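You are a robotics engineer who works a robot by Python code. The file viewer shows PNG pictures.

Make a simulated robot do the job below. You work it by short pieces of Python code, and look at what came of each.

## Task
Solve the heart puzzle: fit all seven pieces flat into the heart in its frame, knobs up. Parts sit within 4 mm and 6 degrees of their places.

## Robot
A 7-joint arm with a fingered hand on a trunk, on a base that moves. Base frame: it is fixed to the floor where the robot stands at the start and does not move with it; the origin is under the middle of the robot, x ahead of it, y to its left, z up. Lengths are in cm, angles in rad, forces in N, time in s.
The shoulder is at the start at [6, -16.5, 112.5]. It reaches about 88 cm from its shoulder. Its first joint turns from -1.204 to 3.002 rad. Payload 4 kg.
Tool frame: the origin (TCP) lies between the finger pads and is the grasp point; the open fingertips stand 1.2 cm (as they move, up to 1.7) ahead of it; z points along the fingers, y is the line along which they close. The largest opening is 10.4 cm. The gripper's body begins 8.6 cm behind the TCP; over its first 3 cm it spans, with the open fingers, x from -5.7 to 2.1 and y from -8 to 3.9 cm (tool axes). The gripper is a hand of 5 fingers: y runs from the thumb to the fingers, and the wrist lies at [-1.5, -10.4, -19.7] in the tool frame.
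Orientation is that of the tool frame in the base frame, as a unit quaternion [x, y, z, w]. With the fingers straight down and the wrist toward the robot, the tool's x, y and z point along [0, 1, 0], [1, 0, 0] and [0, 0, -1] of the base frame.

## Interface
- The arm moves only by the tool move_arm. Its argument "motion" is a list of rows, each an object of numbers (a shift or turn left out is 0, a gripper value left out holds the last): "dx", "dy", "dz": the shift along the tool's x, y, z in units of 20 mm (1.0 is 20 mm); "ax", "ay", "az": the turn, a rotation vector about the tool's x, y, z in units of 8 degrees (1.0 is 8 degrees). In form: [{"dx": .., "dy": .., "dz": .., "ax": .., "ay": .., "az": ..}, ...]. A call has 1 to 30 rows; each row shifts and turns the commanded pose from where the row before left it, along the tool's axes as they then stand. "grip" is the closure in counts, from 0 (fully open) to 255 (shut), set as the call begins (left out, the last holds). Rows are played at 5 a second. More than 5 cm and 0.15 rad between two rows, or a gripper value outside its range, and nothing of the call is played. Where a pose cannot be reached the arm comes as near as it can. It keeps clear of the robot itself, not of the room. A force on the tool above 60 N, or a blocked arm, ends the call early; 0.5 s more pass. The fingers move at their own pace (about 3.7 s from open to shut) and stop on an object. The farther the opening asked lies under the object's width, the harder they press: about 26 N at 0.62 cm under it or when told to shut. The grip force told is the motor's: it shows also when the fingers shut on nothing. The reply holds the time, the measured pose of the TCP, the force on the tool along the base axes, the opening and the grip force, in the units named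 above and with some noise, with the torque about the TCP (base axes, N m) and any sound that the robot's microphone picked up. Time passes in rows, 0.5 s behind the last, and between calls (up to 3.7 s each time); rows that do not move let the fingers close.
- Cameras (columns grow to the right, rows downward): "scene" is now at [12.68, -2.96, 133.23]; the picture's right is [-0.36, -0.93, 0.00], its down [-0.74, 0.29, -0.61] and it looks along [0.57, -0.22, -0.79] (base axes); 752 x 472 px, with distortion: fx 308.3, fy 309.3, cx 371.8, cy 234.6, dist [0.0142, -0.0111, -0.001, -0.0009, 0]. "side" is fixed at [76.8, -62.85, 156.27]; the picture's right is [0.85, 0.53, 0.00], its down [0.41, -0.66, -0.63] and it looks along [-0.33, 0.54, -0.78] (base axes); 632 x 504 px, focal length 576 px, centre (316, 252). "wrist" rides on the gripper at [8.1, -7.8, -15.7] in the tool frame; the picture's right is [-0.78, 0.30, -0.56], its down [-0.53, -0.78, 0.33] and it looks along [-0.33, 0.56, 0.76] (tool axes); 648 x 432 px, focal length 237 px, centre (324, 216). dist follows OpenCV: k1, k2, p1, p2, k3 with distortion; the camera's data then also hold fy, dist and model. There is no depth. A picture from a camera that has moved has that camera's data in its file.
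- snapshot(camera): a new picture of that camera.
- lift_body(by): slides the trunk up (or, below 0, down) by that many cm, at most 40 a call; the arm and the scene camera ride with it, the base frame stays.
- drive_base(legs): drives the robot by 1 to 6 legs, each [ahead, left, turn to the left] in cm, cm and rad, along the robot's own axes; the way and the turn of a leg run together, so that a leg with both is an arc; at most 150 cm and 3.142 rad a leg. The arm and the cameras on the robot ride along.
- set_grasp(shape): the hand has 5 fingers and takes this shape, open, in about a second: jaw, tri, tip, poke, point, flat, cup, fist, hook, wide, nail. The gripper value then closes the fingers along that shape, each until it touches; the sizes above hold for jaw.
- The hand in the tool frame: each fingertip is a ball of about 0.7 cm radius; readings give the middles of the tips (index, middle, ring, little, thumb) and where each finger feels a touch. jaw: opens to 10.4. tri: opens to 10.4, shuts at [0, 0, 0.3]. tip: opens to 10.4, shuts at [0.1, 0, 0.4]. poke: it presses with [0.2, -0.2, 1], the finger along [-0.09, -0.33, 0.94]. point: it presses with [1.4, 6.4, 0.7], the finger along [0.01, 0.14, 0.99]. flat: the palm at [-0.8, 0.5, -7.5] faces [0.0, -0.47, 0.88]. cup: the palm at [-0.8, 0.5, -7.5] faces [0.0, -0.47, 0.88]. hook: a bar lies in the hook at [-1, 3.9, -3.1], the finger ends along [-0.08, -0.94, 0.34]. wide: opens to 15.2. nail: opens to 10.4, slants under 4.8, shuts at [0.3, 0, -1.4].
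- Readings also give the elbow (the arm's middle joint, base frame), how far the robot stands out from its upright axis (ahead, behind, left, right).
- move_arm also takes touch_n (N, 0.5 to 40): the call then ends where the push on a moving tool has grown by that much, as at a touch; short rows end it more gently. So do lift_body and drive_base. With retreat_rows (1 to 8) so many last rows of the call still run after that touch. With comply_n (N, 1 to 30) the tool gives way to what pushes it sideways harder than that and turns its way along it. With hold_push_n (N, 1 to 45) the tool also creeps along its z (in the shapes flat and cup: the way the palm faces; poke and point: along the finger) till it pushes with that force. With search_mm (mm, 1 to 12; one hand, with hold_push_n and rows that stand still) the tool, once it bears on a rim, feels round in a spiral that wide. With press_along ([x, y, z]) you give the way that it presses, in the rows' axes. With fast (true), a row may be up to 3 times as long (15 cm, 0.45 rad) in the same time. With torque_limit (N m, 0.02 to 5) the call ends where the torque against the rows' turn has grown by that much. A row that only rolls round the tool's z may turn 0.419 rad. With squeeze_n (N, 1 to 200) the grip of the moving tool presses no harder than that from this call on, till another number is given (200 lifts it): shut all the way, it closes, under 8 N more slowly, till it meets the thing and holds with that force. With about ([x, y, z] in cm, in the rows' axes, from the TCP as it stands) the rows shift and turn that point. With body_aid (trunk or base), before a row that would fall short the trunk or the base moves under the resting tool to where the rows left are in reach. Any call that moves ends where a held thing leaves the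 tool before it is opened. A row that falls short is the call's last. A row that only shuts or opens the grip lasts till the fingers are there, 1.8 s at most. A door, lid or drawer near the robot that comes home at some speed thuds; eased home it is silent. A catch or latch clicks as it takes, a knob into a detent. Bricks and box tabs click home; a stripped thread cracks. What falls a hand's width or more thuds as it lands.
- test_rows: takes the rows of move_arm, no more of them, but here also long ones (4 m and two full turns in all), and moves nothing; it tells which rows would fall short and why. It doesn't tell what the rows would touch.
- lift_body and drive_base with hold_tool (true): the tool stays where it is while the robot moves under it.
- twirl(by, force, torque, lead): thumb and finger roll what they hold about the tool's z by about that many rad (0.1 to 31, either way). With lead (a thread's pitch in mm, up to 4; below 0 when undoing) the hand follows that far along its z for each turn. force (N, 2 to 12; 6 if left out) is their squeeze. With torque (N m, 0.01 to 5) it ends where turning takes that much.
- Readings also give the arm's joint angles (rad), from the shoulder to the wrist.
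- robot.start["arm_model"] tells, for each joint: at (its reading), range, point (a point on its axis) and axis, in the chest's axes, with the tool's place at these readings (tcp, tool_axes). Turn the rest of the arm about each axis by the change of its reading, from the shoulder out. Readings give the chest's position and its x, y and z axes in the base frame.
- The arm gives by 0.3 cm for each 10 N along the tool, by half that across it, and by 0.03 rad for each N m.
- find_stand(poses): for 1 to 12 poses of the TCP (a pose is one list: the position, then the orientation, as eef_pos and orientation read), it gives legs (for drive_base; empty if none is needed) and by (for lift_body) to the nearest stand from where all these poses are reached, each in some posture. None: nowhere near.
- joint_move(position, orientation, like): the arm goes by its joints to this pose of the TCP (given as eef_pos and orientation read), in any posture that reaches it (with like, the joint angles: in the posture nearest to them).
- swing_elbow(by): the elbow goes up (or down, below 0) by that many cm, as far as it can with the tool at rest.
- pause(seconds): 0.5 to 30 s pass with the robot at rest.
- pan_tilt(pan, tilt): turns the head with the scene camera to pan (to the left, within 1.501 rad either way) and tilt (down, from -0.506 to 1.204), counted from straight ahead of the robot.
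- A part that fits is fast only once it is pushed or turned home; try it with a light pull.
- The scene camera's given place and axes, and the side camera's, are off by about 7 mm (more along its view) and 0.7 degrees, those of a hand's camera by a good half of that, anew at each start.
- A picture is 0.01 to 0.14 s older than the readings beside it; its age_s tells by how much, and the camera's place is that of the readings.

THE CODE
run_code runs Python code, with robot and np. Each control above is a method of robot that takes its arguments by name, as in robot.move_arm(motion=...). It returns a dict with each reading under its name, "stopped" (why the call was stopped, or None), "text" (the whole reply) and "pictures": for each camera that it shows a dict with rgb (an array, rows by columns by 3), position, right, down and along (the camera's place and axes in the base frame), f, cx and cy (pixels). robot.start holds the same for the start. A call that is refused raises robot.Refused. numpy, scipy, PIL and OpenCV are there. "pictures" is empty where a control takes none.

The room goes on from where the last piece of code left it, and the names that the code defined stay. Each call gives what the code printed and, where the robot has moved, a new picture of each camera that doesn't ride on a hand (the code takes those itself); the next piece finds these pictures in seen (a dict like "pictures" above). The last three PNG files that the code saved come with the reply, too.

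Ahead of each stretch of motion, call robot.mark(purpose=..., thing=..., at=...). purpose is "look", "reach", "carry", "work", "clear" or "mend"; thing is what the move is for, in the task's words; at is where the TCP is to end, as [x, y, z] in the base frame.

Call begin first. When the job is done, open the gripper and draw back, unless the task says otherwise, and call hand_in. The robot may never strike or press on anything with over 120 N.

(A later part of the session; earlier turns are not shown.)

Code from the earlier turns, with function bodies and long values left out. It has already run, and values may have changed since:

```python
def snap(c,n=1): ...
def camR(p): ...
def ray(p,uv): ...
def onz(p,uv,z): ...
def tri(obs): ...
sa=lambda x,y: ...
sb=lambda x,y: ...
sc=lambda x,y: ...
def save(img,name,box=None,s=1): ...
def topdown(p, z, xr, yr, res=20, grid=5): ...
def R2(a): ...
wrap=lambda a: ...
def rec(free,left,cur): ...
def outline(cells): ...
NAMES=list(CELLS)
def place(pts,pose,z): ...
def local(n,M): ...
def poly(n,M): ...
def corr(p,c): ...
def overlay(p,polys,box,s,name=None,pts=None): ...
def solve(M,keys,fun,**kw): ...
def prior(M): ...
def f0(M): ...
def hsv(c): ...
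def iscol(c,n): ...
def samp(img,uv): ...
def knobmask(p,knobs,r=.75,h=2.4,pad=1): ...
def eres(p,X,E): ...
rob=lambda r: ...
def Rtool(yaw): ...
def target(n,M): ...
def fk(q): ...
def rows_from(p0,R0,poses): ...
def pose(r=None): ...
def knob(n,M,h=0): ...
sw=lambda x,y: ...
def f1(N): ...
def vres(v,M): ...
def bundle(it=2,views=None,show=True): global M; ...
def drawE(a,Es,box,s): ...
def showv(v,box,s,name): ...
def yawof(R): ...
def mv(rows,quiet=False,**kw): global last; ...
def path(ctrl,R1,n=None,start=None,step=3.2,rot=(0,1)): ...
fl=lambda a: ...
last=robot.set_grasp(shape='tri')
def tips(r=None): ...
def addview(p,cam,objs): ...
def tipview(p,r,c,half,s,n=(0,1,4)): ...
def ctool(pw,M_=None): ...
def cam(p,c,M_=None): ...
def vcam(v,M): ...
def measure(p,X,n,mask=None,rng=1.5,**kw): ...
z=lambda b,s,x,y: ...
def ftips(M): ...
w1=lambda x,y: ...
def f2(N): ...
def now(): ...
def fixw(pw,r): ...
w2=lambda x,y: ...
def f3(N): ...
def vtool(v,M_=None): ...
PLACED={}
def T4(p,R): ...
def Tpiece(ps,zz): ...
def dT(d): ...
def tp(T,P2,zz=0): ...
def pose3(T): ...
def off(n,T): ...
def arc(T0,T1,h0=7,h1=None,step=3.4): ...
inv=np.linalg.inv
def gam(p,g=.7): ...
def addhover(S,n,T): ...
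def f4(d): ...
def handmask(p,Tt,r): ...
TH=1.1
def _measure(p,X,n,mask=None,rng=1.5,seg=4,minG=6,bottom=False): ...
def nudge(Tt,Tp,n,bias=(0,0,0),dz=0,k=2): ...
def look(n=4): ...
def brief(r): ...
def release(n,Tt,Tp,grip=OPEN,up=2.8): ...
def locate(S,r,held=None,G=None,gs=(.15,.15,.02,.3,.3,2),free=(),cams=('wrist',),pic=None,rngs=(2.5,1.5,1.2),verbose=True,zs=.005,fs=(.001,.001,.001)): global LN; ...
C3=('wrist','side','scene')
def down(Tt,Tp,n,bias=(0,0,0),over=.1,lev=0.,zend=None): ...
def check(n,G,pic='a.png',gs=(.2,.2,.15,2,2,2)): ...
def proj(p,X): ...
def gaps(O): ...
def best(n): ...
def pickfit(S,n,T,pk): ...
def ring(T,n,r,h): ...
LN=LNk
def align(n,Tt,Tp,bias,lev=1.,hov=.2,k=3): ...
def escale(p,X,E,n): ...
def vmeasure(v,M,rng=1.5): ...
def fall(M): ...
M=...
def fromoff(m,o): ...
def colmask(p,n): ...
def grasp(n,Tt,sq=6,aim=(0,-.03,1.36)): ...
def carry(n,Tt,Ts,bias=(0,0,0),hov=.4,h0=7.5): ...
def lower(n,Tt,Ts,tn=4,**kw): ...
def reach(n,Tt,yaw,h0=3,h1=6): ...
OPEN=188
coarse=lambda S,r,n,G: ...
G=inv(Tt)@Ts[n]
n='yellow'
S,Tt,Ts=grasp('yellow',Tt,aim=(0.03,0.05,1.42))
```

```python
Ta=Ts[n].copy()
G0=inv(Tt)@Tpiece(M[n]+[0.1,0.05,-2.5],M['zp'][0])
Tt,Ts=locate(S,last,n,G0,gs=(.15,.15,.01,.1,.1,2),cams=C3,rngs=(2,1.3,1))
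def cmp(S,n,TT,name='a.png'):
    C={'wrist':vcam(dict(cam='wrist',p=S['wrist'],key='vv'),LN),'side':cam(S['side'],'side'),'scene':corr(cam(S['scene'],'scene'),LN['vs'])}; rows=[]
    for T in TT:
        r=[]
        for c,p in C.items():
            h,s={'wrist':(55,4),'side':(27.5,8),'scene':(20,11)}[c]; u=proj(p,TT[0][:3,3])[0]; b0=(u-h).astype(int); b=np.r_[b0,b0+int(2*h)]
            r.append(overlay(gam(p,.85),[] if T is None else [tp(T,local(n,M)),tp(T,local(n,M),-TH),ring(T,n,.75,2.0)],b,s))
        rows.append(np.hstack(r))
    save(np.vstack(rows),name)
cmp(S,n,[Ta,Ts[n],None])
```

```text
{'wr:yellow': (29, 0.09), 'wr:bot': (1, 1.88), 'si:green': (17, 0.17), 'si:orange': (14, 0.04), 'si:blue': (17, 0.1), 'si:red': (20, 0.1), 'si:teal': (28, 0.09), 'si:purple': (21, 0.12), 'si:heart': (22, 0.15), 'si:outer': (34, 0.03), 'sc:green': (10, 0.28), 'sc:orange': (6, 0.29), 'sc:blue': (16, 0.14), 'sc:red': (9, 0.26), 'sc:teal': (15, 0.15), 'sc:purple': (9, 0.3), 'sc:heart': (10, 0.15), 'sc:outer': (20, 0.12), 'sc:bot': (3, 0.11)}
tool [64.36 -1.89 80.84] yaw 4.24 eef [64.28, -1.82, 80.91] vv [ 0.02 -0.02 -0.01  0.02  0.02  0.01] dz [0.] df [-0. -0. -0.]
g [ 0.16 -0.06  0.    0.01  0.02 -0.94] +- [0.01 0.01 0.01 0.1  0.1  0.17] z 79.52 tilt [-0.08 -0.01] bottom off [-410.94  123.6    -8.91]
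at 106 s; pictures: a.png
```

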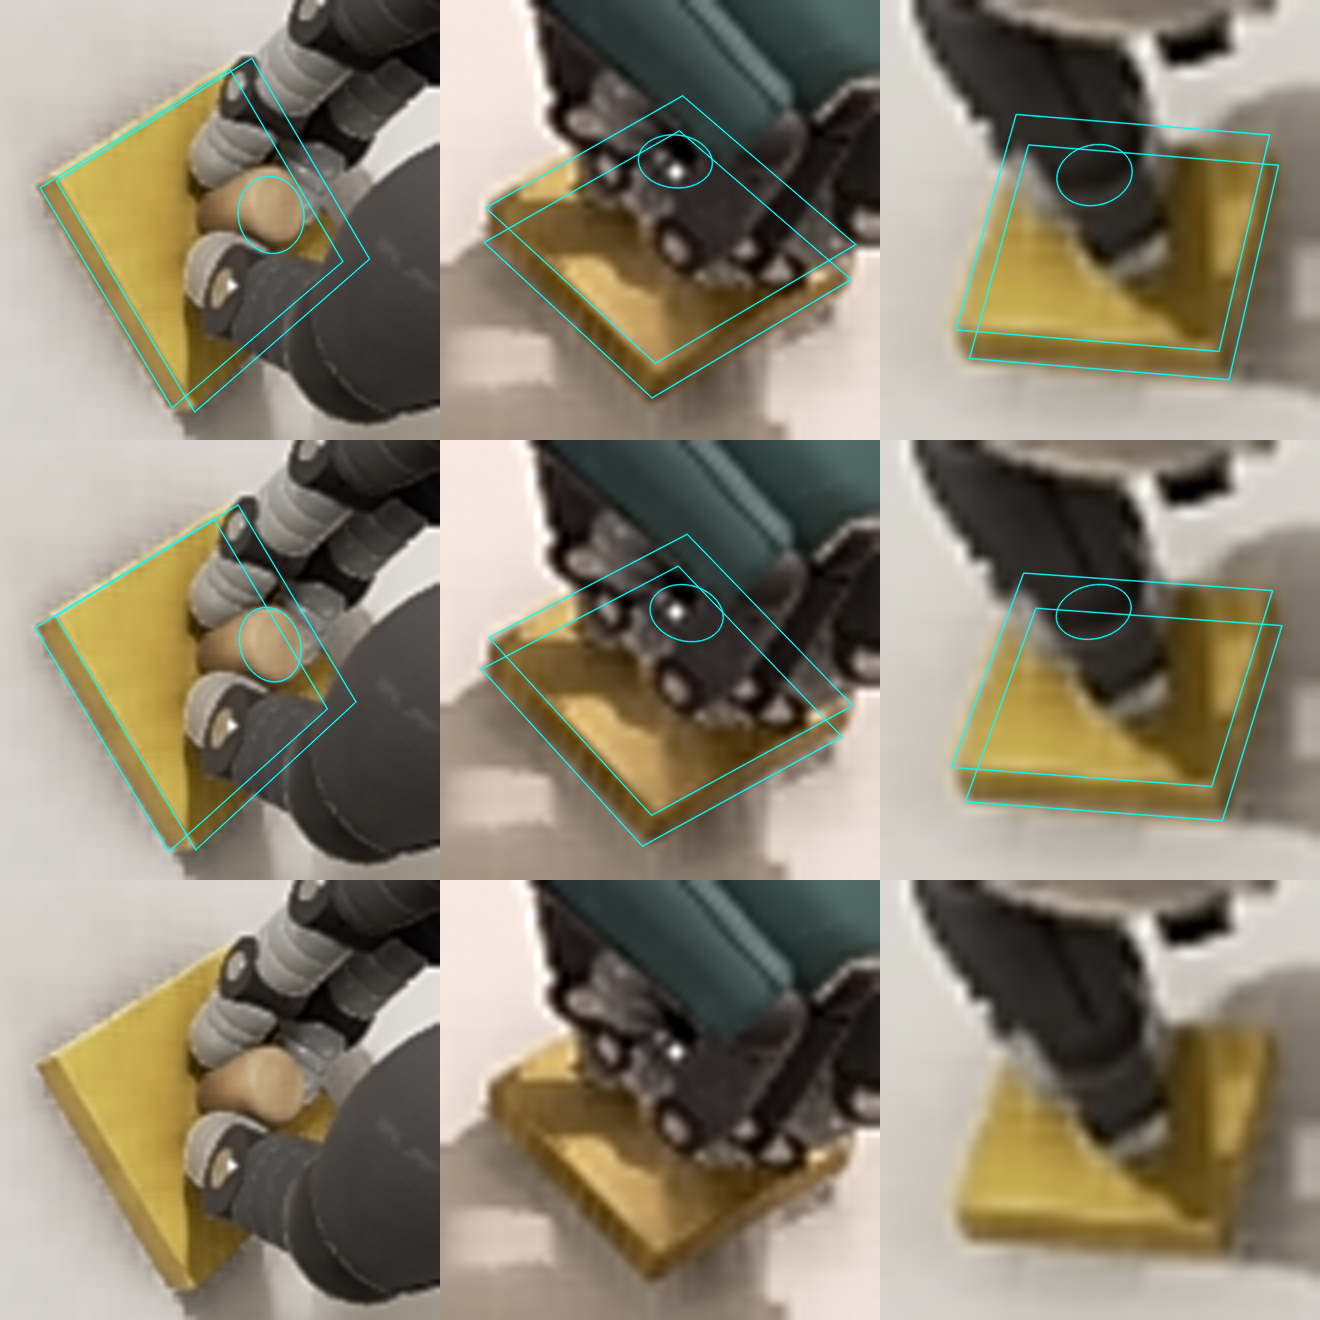

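```python
Ts[n]=Ts[n]@dT(np.array([-.05,0,0,0,0,.3])); Gy=inv(Tt)@Ts[n]
B=best(n)
S,Tt,Ts=carry(n,Tt,Ts,B,h0=8.5,hov=.3)
Ta=Ts[n].copy()
Tt,Ts=locate(S,last,n,Gy,gs=(.1,.1,.08,.4,.4,1.5),free=list(PLACED),cams=C3,rngs=(2,1.3,1)); print(off(n,Ts[n]))
cmp(S,n,[Ta,Ts[n],None]); B=best(n)
```

```text
plan {'yellow': [-0.2, 0.3, -0.1]} gaps {('blue', (-1, 0)): 2.3, ('frame', (0, -1)): 1.8, ('teal', (0, 1)): 1.9, ('purple', (1, 0)): 2.5, ('purple', (0, 1)): 1.7, ('frame', (1, 0)): 1.7, ('red', (0, -1)): 1.3}
other knobs in tool {'green': [7.9, 6.3], 'orange': [6.5, 9.0], 'blue': [6.2, 2.0], 'red': [5.9, -1.6], 'teal': [1.6, 5.9], 'purple': [-4.5, 2.3]}
{'time_s': 110.9, 'eef_pos': [40.04, -37.19, 82.71], 'ft_force': [0.3, 0.0, -0.6], 'wrist_torque': [-0.04, 0.0, 0.05], 'gripper_width': 0.85, 'grasp_force': 6.5, 'touch': [[0.43, 0.79, 0.35], [-0.65, 0.71, 0.18], None, None, [0.03, -0.58, 0.3]], 'joint angles': [1.328, 1.756, -1.717, 2.131, 1.182, -0.597, 0.323]} tips [[0.89, 1.0, 0.39], [-0.96, 1.08, 0.28], [-0.05, -1.2, 0.28]] yaw 12.34
{'wr:green': (34, 0.08), 'wr:orange': (21, 0.13), 'wr:blue': (45, 0.14), 'wr:red': (67, 0.2), 'wr:teal': (25, 0.09), 'wr:purple': (2, 0.34), 'wr:yellow': (30, 0.09), 'wr:heart': (60, 0.11), 'wr:outer': (51, 0.27), 'si:green': (18, 0.12), 'si:orange': (14, 0.09), 'si:blue': (13, 0.13), 'si:red': (4, 0.41), 'si:teal': (24, 0.08), 'si:purple': (19, 0.08), 'si:heart': (20, 0.16), 'si:outer': (29, 0.04), 'si:bot': (4, 0.09), 'sc:green': (12, 0.25), 'sc:orange': (6, 0.18), 'sc:blue': (12, 0.27), 'sc:red': (7, 0.16), 'sc:teal': (8, 0.21), 'sc:purple': (1, 0.04), 'sc:yellow': (6, 0.11), 'sc:heart': (4, 0.1), 'sc:outer': (16, 0.09)}
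tool [ 40.15 -37.26  82.69] yaw 12.43 eef [40.04, -37.19, 82.71] vv [ 0.12  0.   -0.05  0.16 -0.14  0.02] dz [-0.] df [-0. -0. -0.]
g [-0.04 -0.02 -0.11 -2.24  0.93 -0.62] +- [0.01 0.03 0.04 1.68 0.47 0.21] z 81.26 tilt [ 1.74 -1.79] bottom off [-1.57 -0.22 -1.05]
green [-0.21  0.03 -0.57]
orange [ 1.35 -0.14 -0.15]
blue [-0.67 -0.38  0.29]
red [0.43 0.09 0.53]
teal [-0.13  0.55  0.  ]
purple [0.57 0.35 0.1 ]
yellow [-1.34  0.2  -1.05]
in hand [0.16 0.13 1.43]
{'wr:green': (34, 0.08), 'wr:orange': (21, 0.13), 'wr:blue': (45, 0.14), 'wr:red': (67, 0.18), 'wr:teal': (25, 0.08), 'wr:purple': (2, 0.33), 'wr:yellow': (29, 0.1), 'wr:heart': (60, 0.11), 'wr:outer': (51, 0.27), 'si:green': (18, 0.13), 'si:orange': (14, 0.08), 'si:blue': (13, 0.13), 'si:red': (4, 0.4), 'si:teal': (26, 0.07), 'si:purple': (19, 0.08), 'si:heart': (20, 0.16), 'si:outer': (29, 0.04), 'si:bot': (4, 0.14), 'sc:green': (12, 0.25), 'sc:orange': (6, 0.17), 'sc:blue': (13, 0.27), 'sc:red': (7, 0.16), 'sc:teal': (8, 0.22), 'sc:purple': (1, 0.02), 'sc:yellow': (6, 0.12), 'sc:heart': (3, 0.08), 'sc:outer': (16, 0.11)}
tool [ 40.15 -37.26  82.69] yaw 12.43 eef [40.04, -37.19, 82.71] vv [ 0.13  0.   -0.05  0.16 -0.15  0.02] dz [-0.] df [-0. -0. -0.]
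g [-0.03  0.   -0.05 -0.09  0.23 -0.92] +- [0.01 0.01 0.02 0.39 0.33 0.19] z 81.32 tilt [-0.07 -0.44] bottom off [-1.37  0.43 -1.33]
[-1.28  0.45 -1.33]
plan {'yellow': [-0.1, 0.2, -0.0]} gaps {('blue', (-1, 0)): 2.3, ('frame', (0, -1)): 1.7, ('teal', (0, 1)): 2.2, ('purple', (1, 0)): 2.5, ('purple', (0, 1)): 1.9, ('frame', (1, 0)): 1.6, ('red', (0, -1)): 1.5}
at 111 s; pictures: scene, side, b.png, a.png
```

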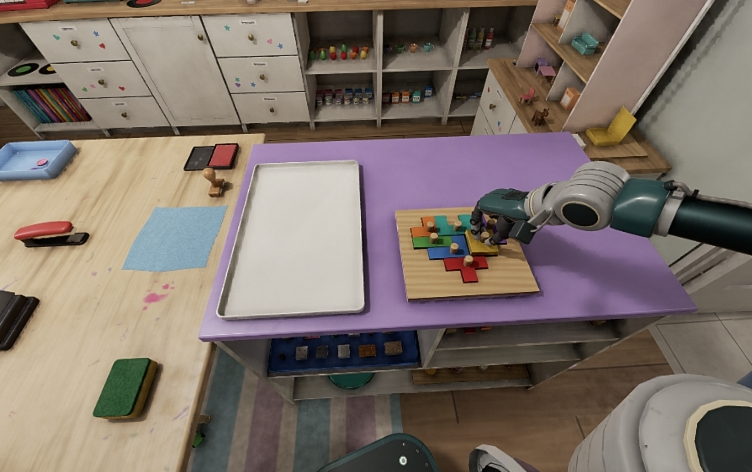

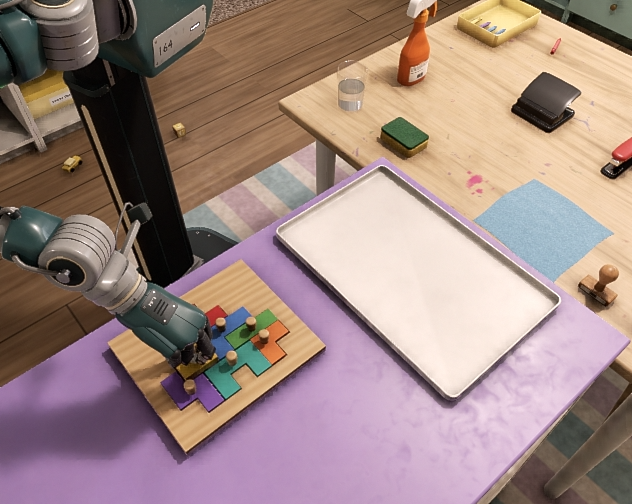

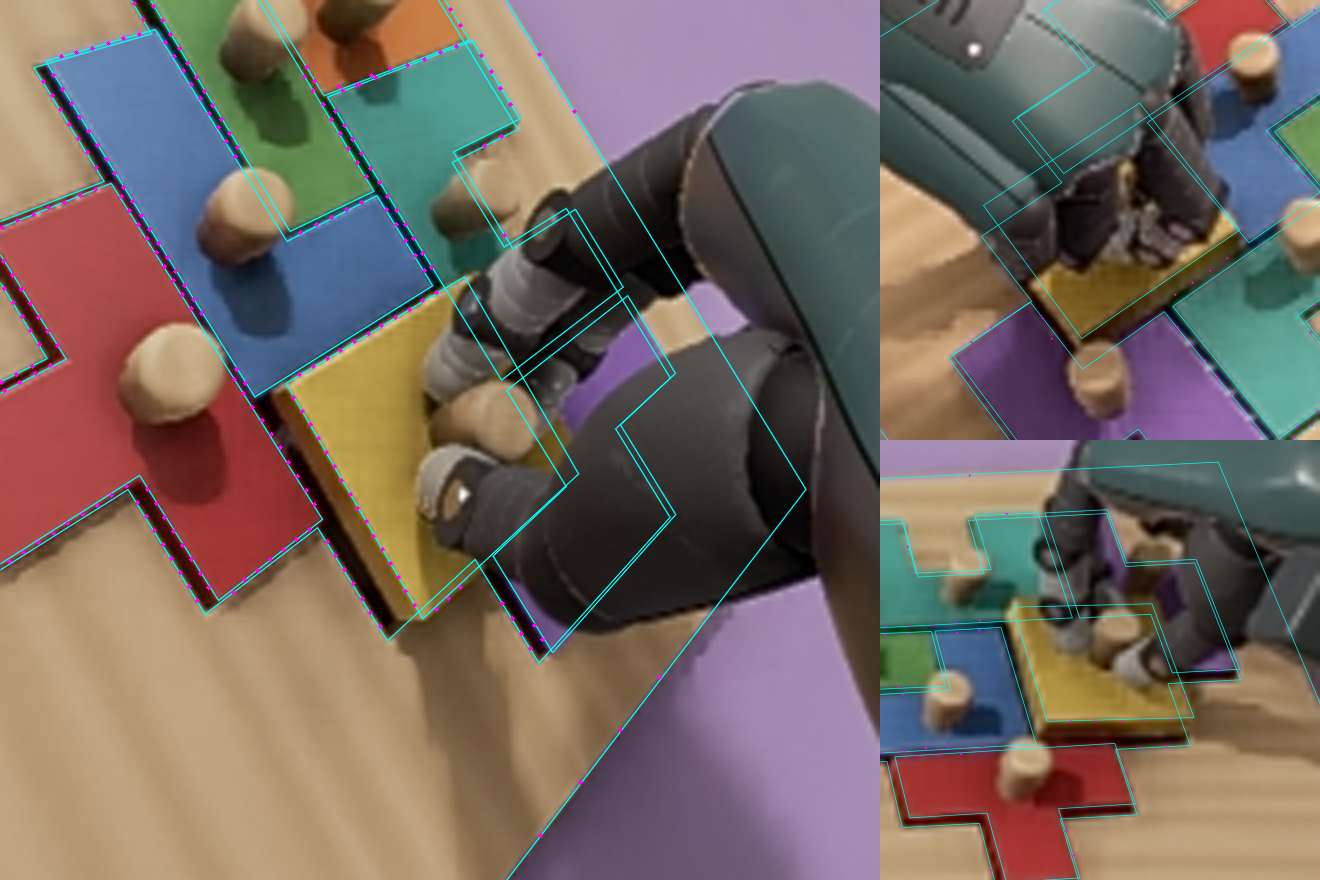

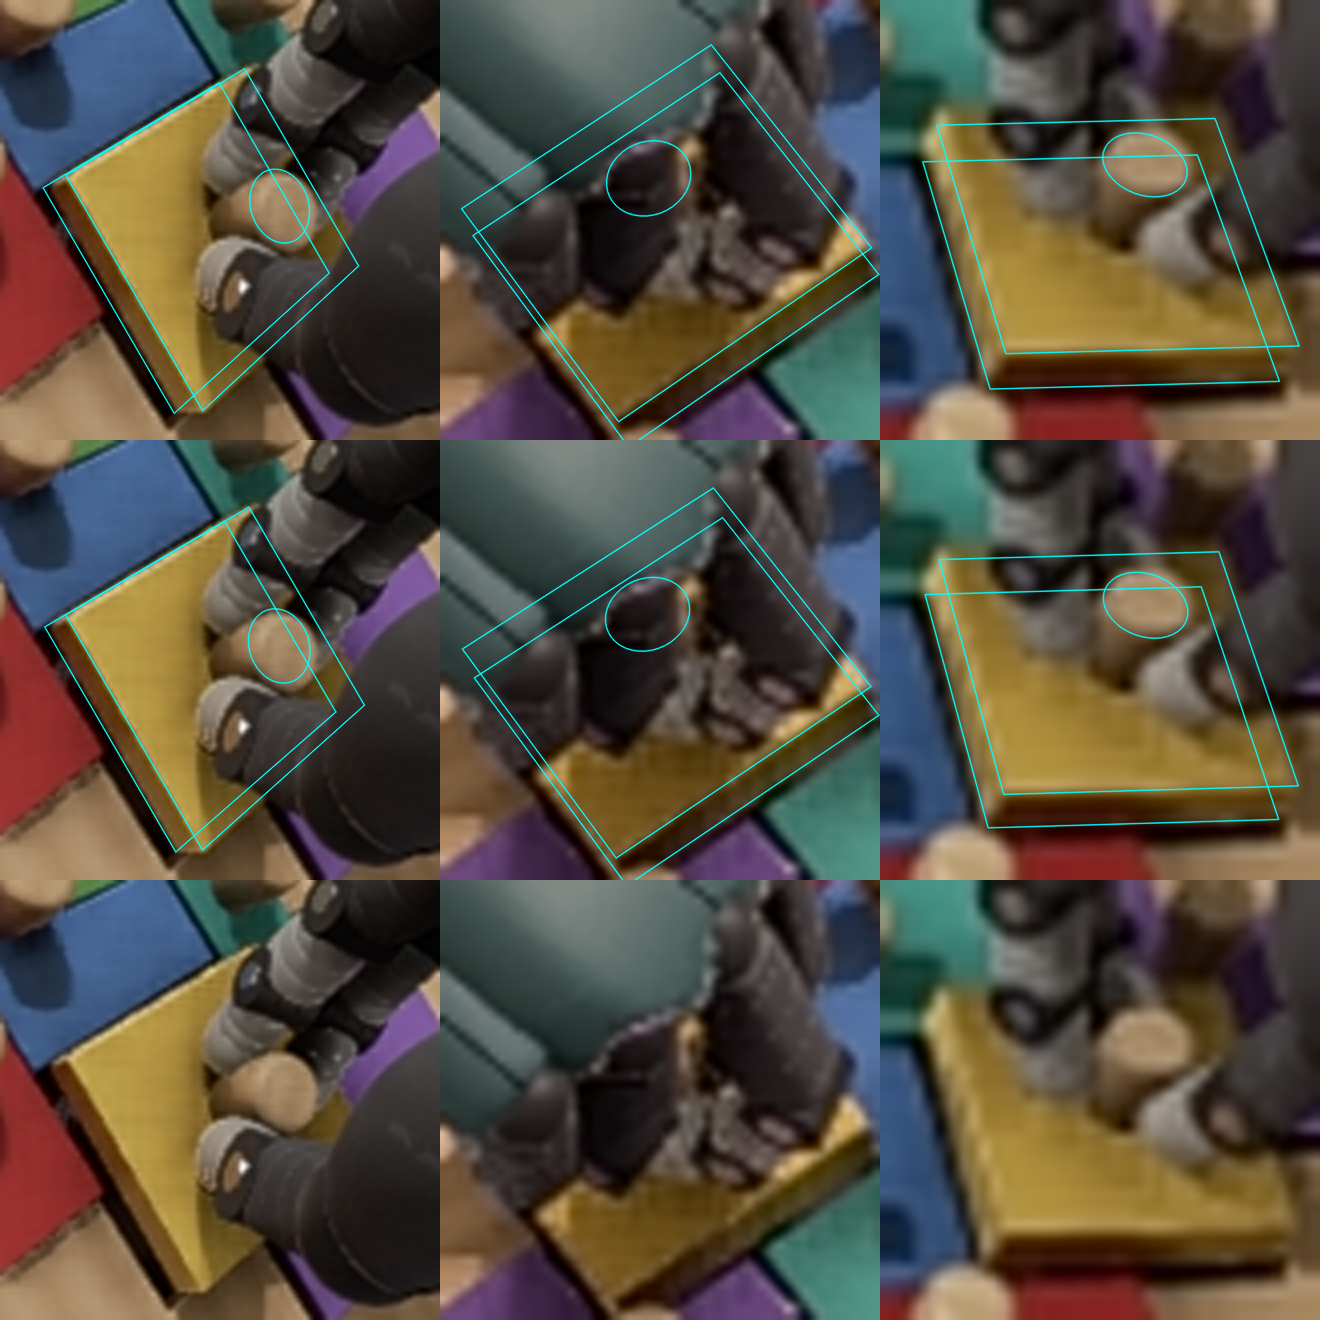

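```python
G=inv(Tt)@Ts[n]
rows,Te=down(Tt,Ts[n],n,bias=(0.0,0.2,-.1),over=.1)
rows[0]['dz']=0.; rows[-1]['dz']+=.04
mv(rows,touch_n=4)
S,Tt,Ts=check(n,G,gs=(.15,.15,.15,1,1,2))
```

```text
{'time_s': 112.7, 'eef_pos': [39.92, -37.1, 81.6], 'ft_force': [0.6, -0.6, 0.7], 'wrist_torque': [0.0, 0.0, 0.01], 'gripper_width': 0.69, 'grasp_force': 6.1, 'touch': [[0.48, 0.85, 0.33], [-0.57, 0.75, 0.22], None, None, [-0.08, -0.62, 0.19]], 'joint angles': [1.306, 1.744, -1.737, 2.112, 1.183, -0.555, 0.293]} tips [[0.89, 1.0, 0.39], [-0.97, 1.08, 0.48], [-0.05, -1.2, 0.28]] yaw 13.72
{'wr:green': (35, 0.09), 'wr:orange': (27, 0.07), 'wr:blue': (53, 0.18), 'wr:red': (69, 0.16), 'wr:teal': (25, 0.06), 'wr:yellow': (29, 0.04), 'wr:heart': (53, 0.11), 'wr:outer': (52, 0.2), 'si:green': (18, 0.08), 'si:orange': (14, 0.17), 'si:blue': (13, 0.15), 'si:red': (5, 0.08), 'si:teal': (24, 0.09), 'si:purple': (17, 0.06), 'si:heart': (20, 0.13), 'si:outer': (30, 0.03), 'sc:green': (12, 0.26), 'sc:orange': (6, 0.09), 'sc:blue': (12, 0.27), 'sc:red': (6, 0.15), 'sc:teal': (8, 0.13), 'sc:heart': (2, 0.09), 'sc:outer': (16, 0.1)}
tool [ 40.05 -37.25  81.48] yaw 13.80 eef [39.92, -37.1, 81.6] vv [ 0.12  0.06  0.06  0.08 -0.09 -0.  ] dz [0.001] df [-0. -0. -0.]
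g [ 0.06 -0.05  0.21 -0.28  0.31  1.51] +- [0.01 0.02 0.06 0.97 0.53 0.24] z 80.32 tilt [ 0.17 -0.84] bottom off [-0.56 -1.22  1.54]
green [-0.17 -0.01 -0.48]
orange [ 0.58 -0.24 -0.27]
blue [-0.54 -0.4   0.33]
red [0.51 0.07 0.42]
teal [-0.05  0.53  0.05]
purple [ 0.49  0.66 -0.05]
yellow [-0.41 -1.14  1.54]
at 113 s; pictures: scene, side, a.png
```

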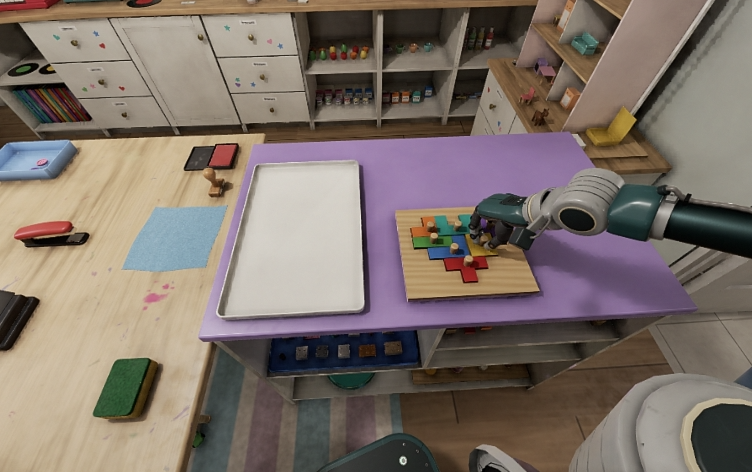

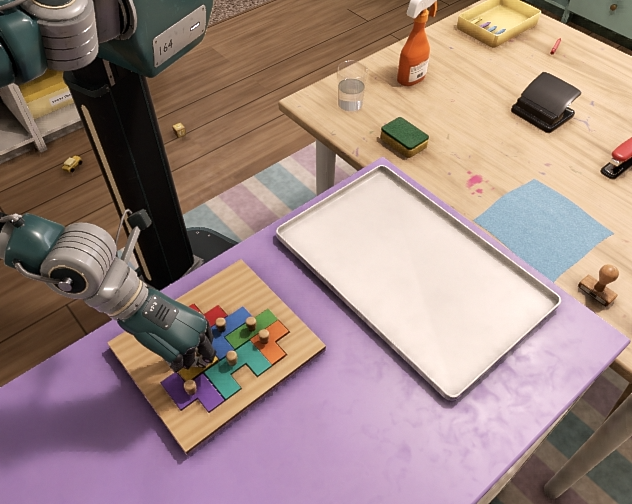

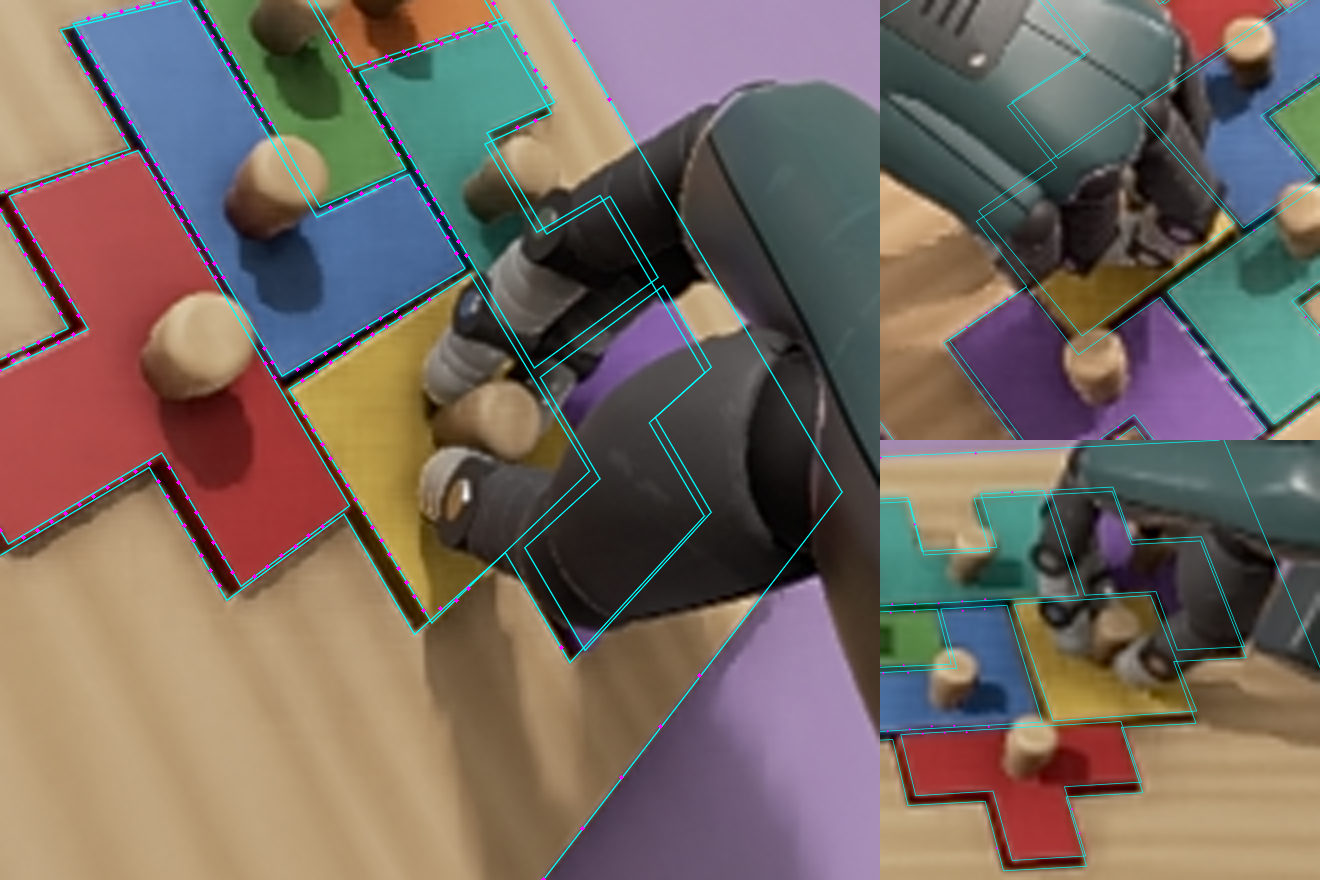

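```python
G=inv(Tt)@Ts[n]
mv(path([Tt[:3,3]+[.04,-.01,-.35]],Tt[:3,:3],n=3,start=(Tt[:3,3],Tt[:3,:3])),touch_n=4)
S,Tt,Ts=check(n,G,gs=(.15,.15,.15,1,1,2))
```

```text
{'stopped': "stopped in row 3: the force on the tool changed by as much as was asked; the commanded pose now lies on the row's line, as far along as the tool got", 'time_s': 114.1, 'eef_pos': [39.99, -37.19, 81.4], 'ft_force': [0.1, -1.4, 2.2], 'wrist_torque': [-0.03, 0.03, 0.01], 'gripper_width': 0.63, 'grasp_force': 6.1, 'touch': [[0.5, 0.77, 0.18], [-0.58, 0.67, 0.16], None, None, [0.11, -0.99, 0.49]], 'joint angles': [1.304, 1.738, -1.737, 2.108, 1.18, -0.553, 0.298]} tips [[0.74, 1.01, 0.43], [-0.97, 1.08, 0.48], [-0.05, -1.2, 0.28]] yaw 13.72
{'wr:green': (33, 0.09), 'wr:orange': (26, 0.13), 'wr:blue': (53, 0.18), 'wr:red': (68, 0.16), 'wr:teal': (25, 0.07), 'wr:yellow': (29, 0.04), 'wr:heart': (52, 0.11), 'wr:outer': (52, 0.22), 'si:green': (18, 0.1), 'si:orange': (14, 0.15), 'si:blue': (13, 0.13), 'si:red': (5, 0.1), 'si:teal': (24, 0.09), 'si:purple': (17, 0.05), 'si:heart': (20, 0.13), 'si:outer': (30, 0.04), 'si:bot': (4, 0.11), 'sc:green': (12, 0.29), 'sc:orange': (6, 0.14), 'sc:blue': (14, 0.26), 'sc:red': (6, 0.42), 'sc:teal': (8, 0.14), 'sc:yellow': (3, 0.25), 'sc:heart': (3, 0.52), 'sc:outer': (19, 0.14)}
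tool [ 40.08 -37.25  81.31] yaw 13.78 eef [39.99, -37.19, 81.4] vv [ 0.08 -0.01 -0.01  0.02 -0.14  0.04] dz [0.] df [-0. -0. -0.]
g [ 0.   -0.05  0.15  0.18 -0.47 -0.01] +- [0.01 0.01 0.03 0.9  0.45 0.22] z 80.31 tilt [ 0.24 -0.31] bottom off [-0.48 -1.42  1.51]
green [-0.16 -0.   -0.49]
orange [ 0.66 -0.24 -0.22]
blue [-0.49 -0.4   0.36]
red [0.47 0.04 0.42]
teal [-0.08  0.52 -0.01]
purple [ 0.5   0.64 -0.04]
yellow [-0.44 -1.35  1.51]
at 114 s; pictures: scene, side, a.png
```

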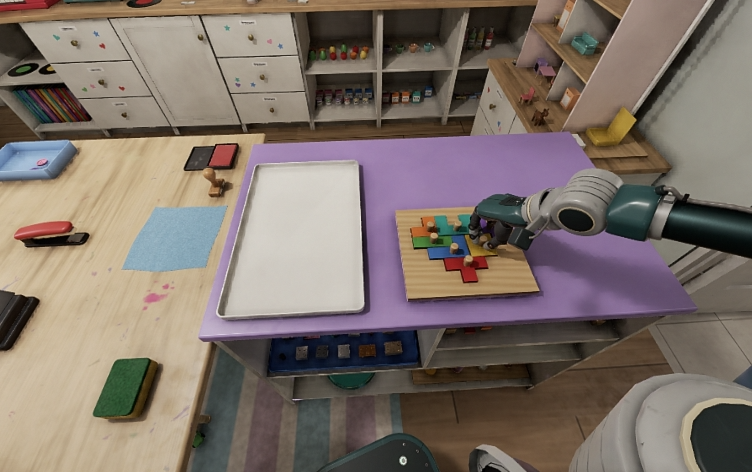

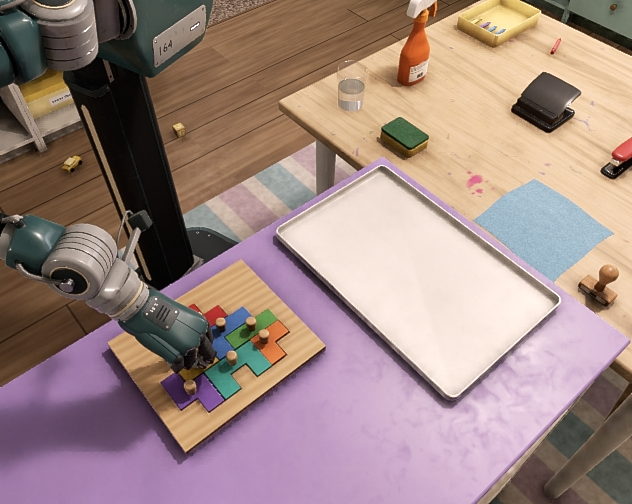

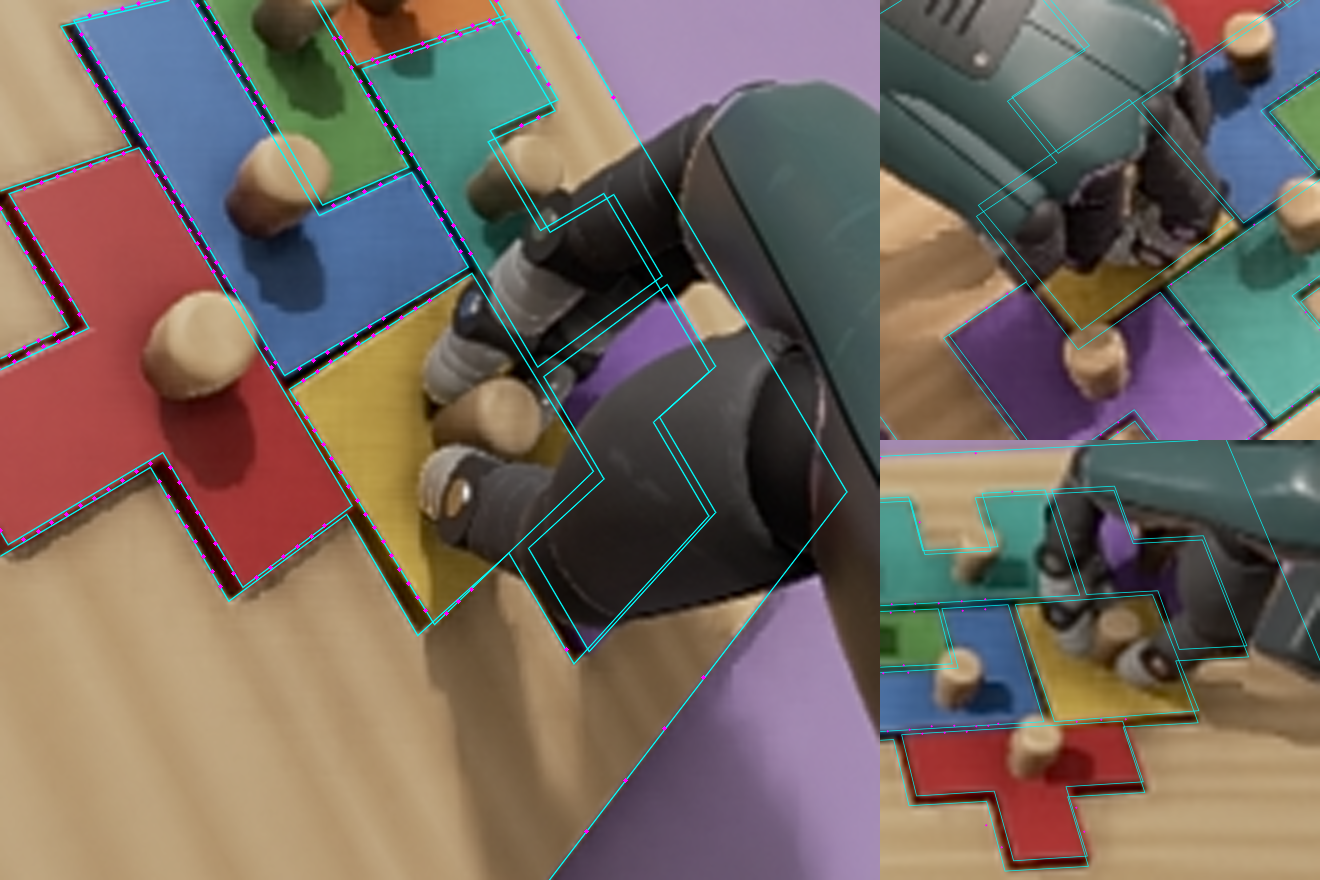

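```python
PLACED[n]=fromoff(n,(0.6,-0.4,1.0))
p0=Tt[:3,3]; goal=np.array([38,-47,92.])
rows=[{}]*2+path([p0+[0,0,7],p0+[0,0,10],goal],Tt[:3,:3],start=(p0,Tt[:3,:3]),n=11)
t=robot.test_rows(motion=rows); assert 'every row' in t['text'],t['text']
robot.mark(purpose='clear',thing='yellow puzzle piece',at=fl(goal))
mv(rows,grip=OPEN); S=look(8)
Tt,Ts=locate(S,last,free=list(PLACED),cams=C3,rngs=(2,1.3,1),zs=.1,fs=(.1,.1,.3))
for m in PLACED: PLACED[m]=pose3(Ts[m]); print(m,off(m,Ts[m]))
pw=vcam(dict(cam='wrist',p=S['wrist'],key='vv'),LN); U=proj(pw,poly('heart',M)); b=np.r_[np.maximum(U.min(0)-20,0),U.max(0)+20].astype(int)
rg=[ring(Ts[m],m,.75,2.0) for m in PLACED]
overlay(pw,rg,b,5,'a.png'); overlay(cam(S['side'],'side'),rg,np.array([150,290,300,425]),7,'b.png'); save(S['scene']['rgb'],'c.png',(390,200,550,310),7)
for m in NAMES:
    _,T_=locate(S,last,m,inv(Tt)@Ts[m],gs=(.2,.2,.2,2,2,2),cams=C3,rngs=(1.2,1),verbose=False); print(m,'height over the frame top %.2f'%(T_[m][2,3]-M['zf'][0]),'tilt',np.degrees(T_[m][:2,2]).round(1))
```

```text
{'time_s': 117.9, 'eef_pos': [37.9, -46.93, 92.1], 'ft_force': [0.5, -0.5, -0.3], 'wrist_torque': [-0.02, -0.01, -0.01], 'gripper_width': 2.82, 'grasp_force': 0.1, 'joint angles': [1.435, 1.93, -1.515, 1.951, 1.751, -0.86, -0.286]} tips [[0.92, 2.07, 0.4], [-0.81, 2.08, 0.48], [-0.03, -2.22, 0.28]] yaw 13.72
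{'wr:green': (28, 0.1), 'wr:orange': (23, 0.21), 'wr:blue': (29, 0.11), 'wr:red': (37, 0.17), 'wr:teal': (35, 0.08), 'wr:purple': (26, 0.09), 'wr:yellow': (19, 0.06), 'wr:heart': (35, 0.06), 'wr:outer': (49, 0.11), 'si:green': (18, 0.09), 'si:orange': (14, 0.11), 'si:blue': (17, 0.09), 'si:red': (19, 0.25), 'si:teal': (28, 0.04), 'si:purple': (21, 0.09), 'si:yellow': (21, 0.12), 'si:heart': (6, 0.09), 'si:outer': (29, 0.05), 'sc:green': (12, 0.26), 'sc:orange': (6, 0.14), 'sc:blue': (18, 0.2), 'sc:red': (9, 0.35), 'sc:teal': (15, 0.09), 'sc:purple': (9, 0.23), 'sc:yellow': (9, 0.28), 'sc:heart': (4, 0.2), 'sc:outer': (24, 0.07)}
tool [ 37.9  -47.1   92.01] yaw 13.83 eef [37.9, -46.93, 92.1] vv [ 0.1   0.15 -0.04  0.07 -0.12  0.01] dz [-0.005] df [-0.01  -0.016  0.018]
green [-0.34 -0.04 -0.49]
orange [ 0.85 -0.06  0.11]
blue [-0.58 -0.34  0.32]
red [1.19 0.03 0.26]
teal [0.08 0.59 0.02]
purple [ 0.6   0.75 -0.06]
yellow [-0.13  0.3   1.46]
blue height over the frame top 0.41 tilt [-0.1 -0.4]
red height over the frame top 0.36 tilt [0.6 0.1]
yellow height over the frame top 0.42 tilt [ 0.2 -0.2]
teal height over the frame top 0.40 tilt [-0.  -0.1]
orange height over the frame top 0.42 tilt [0.5 0.8]
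green height over the frame top 0.43 tilt [0.1 0.1]
purple height over the frame top 0.38 tilt [-0.6 -0.2]
at 118 s; pictures: scene, side, a.png, b.png, c.png
```

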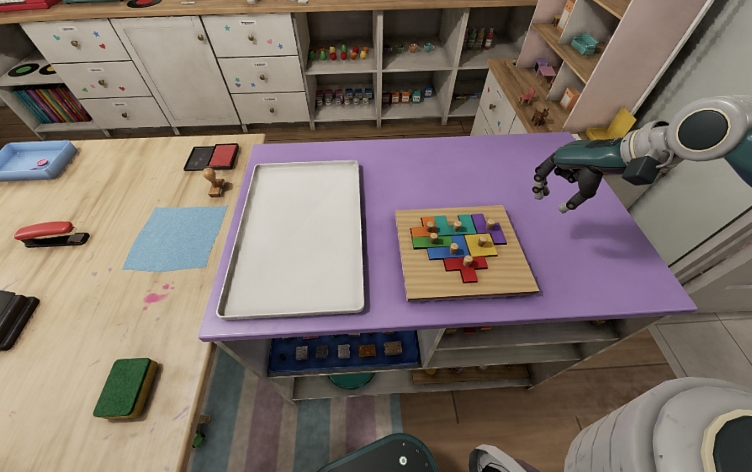

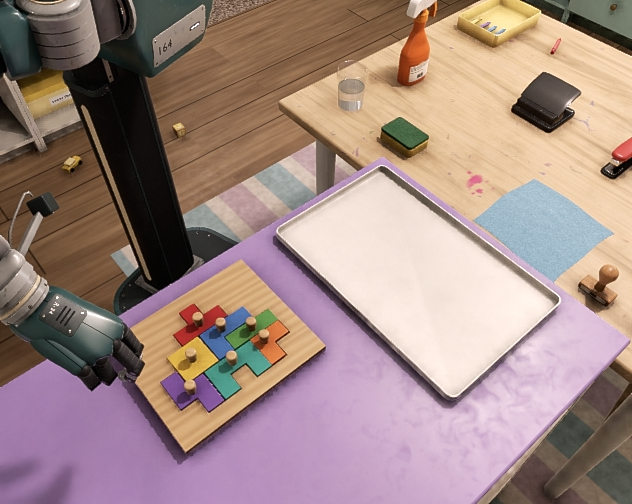

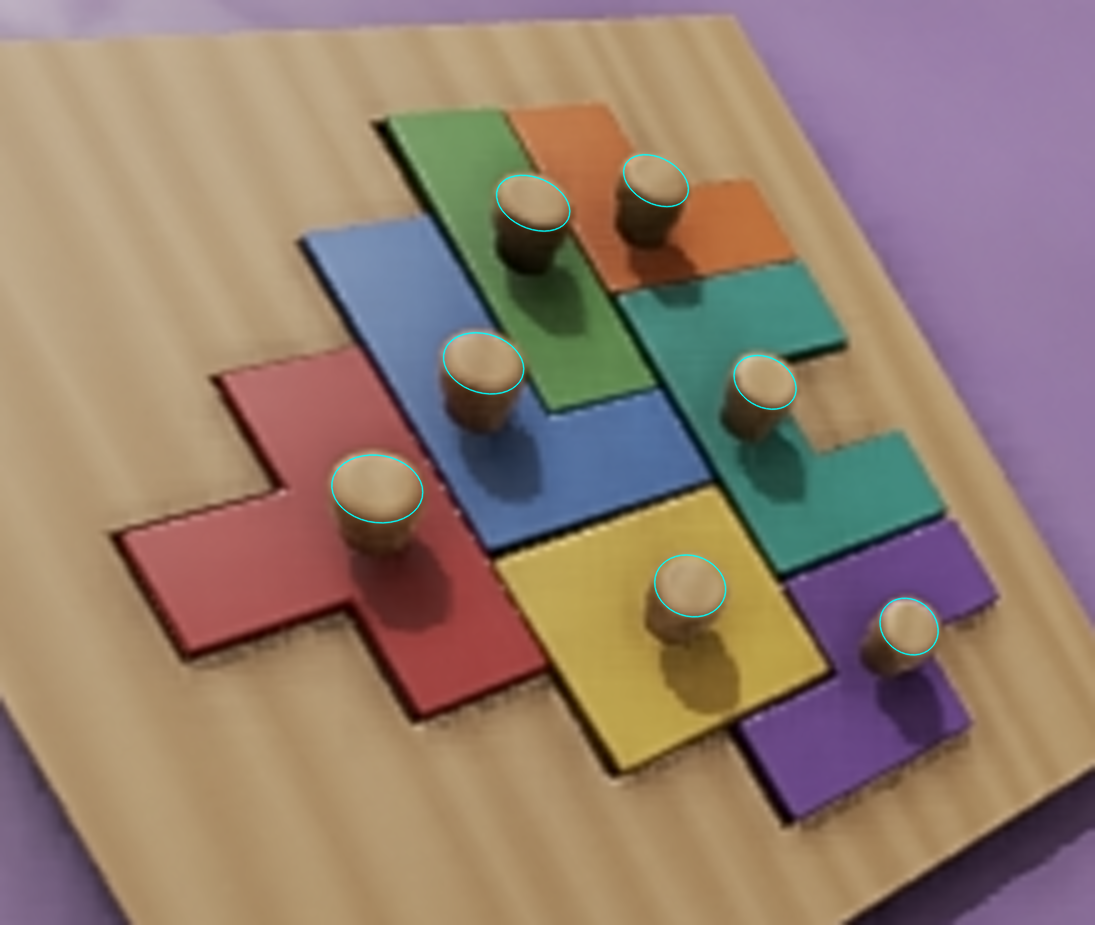

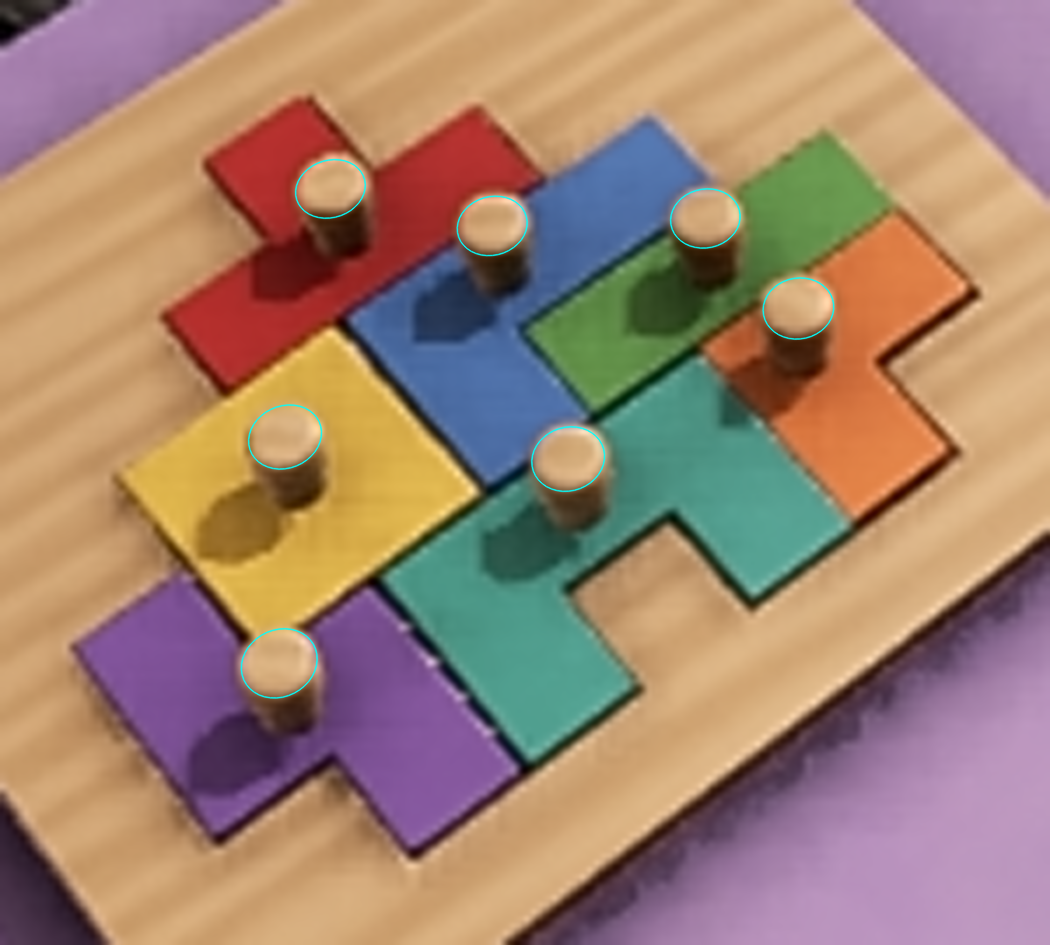

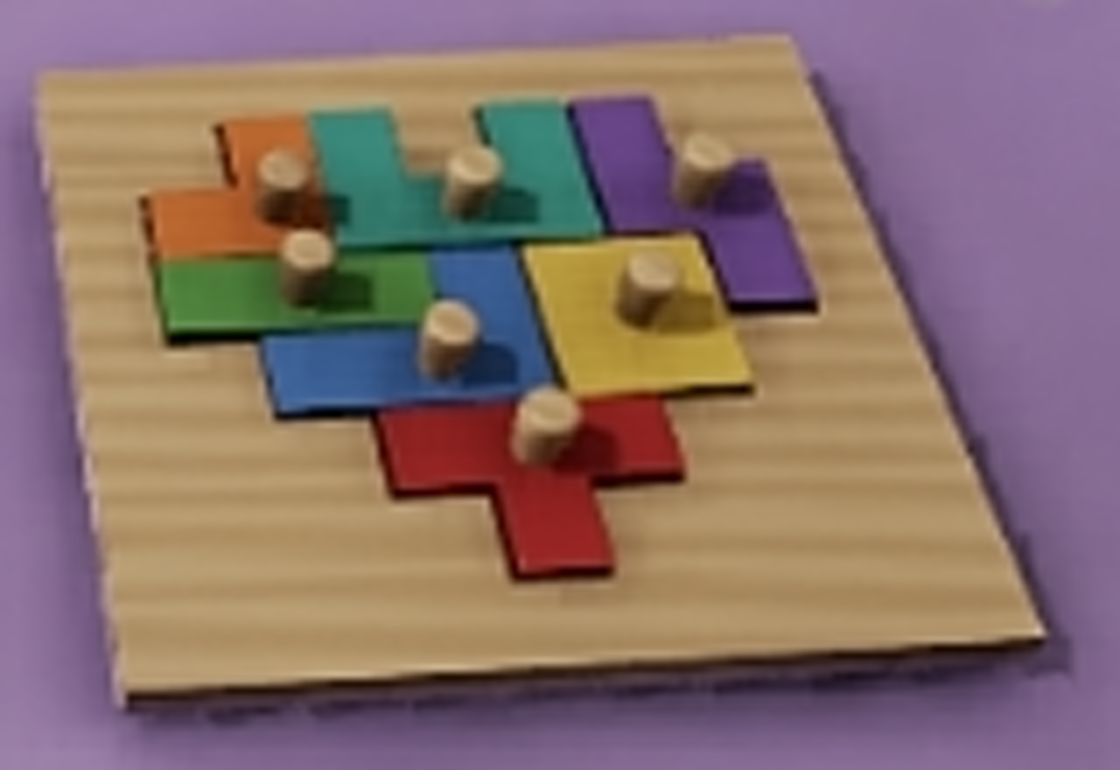

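Request:
hand_in()

```text
Handed in.
```

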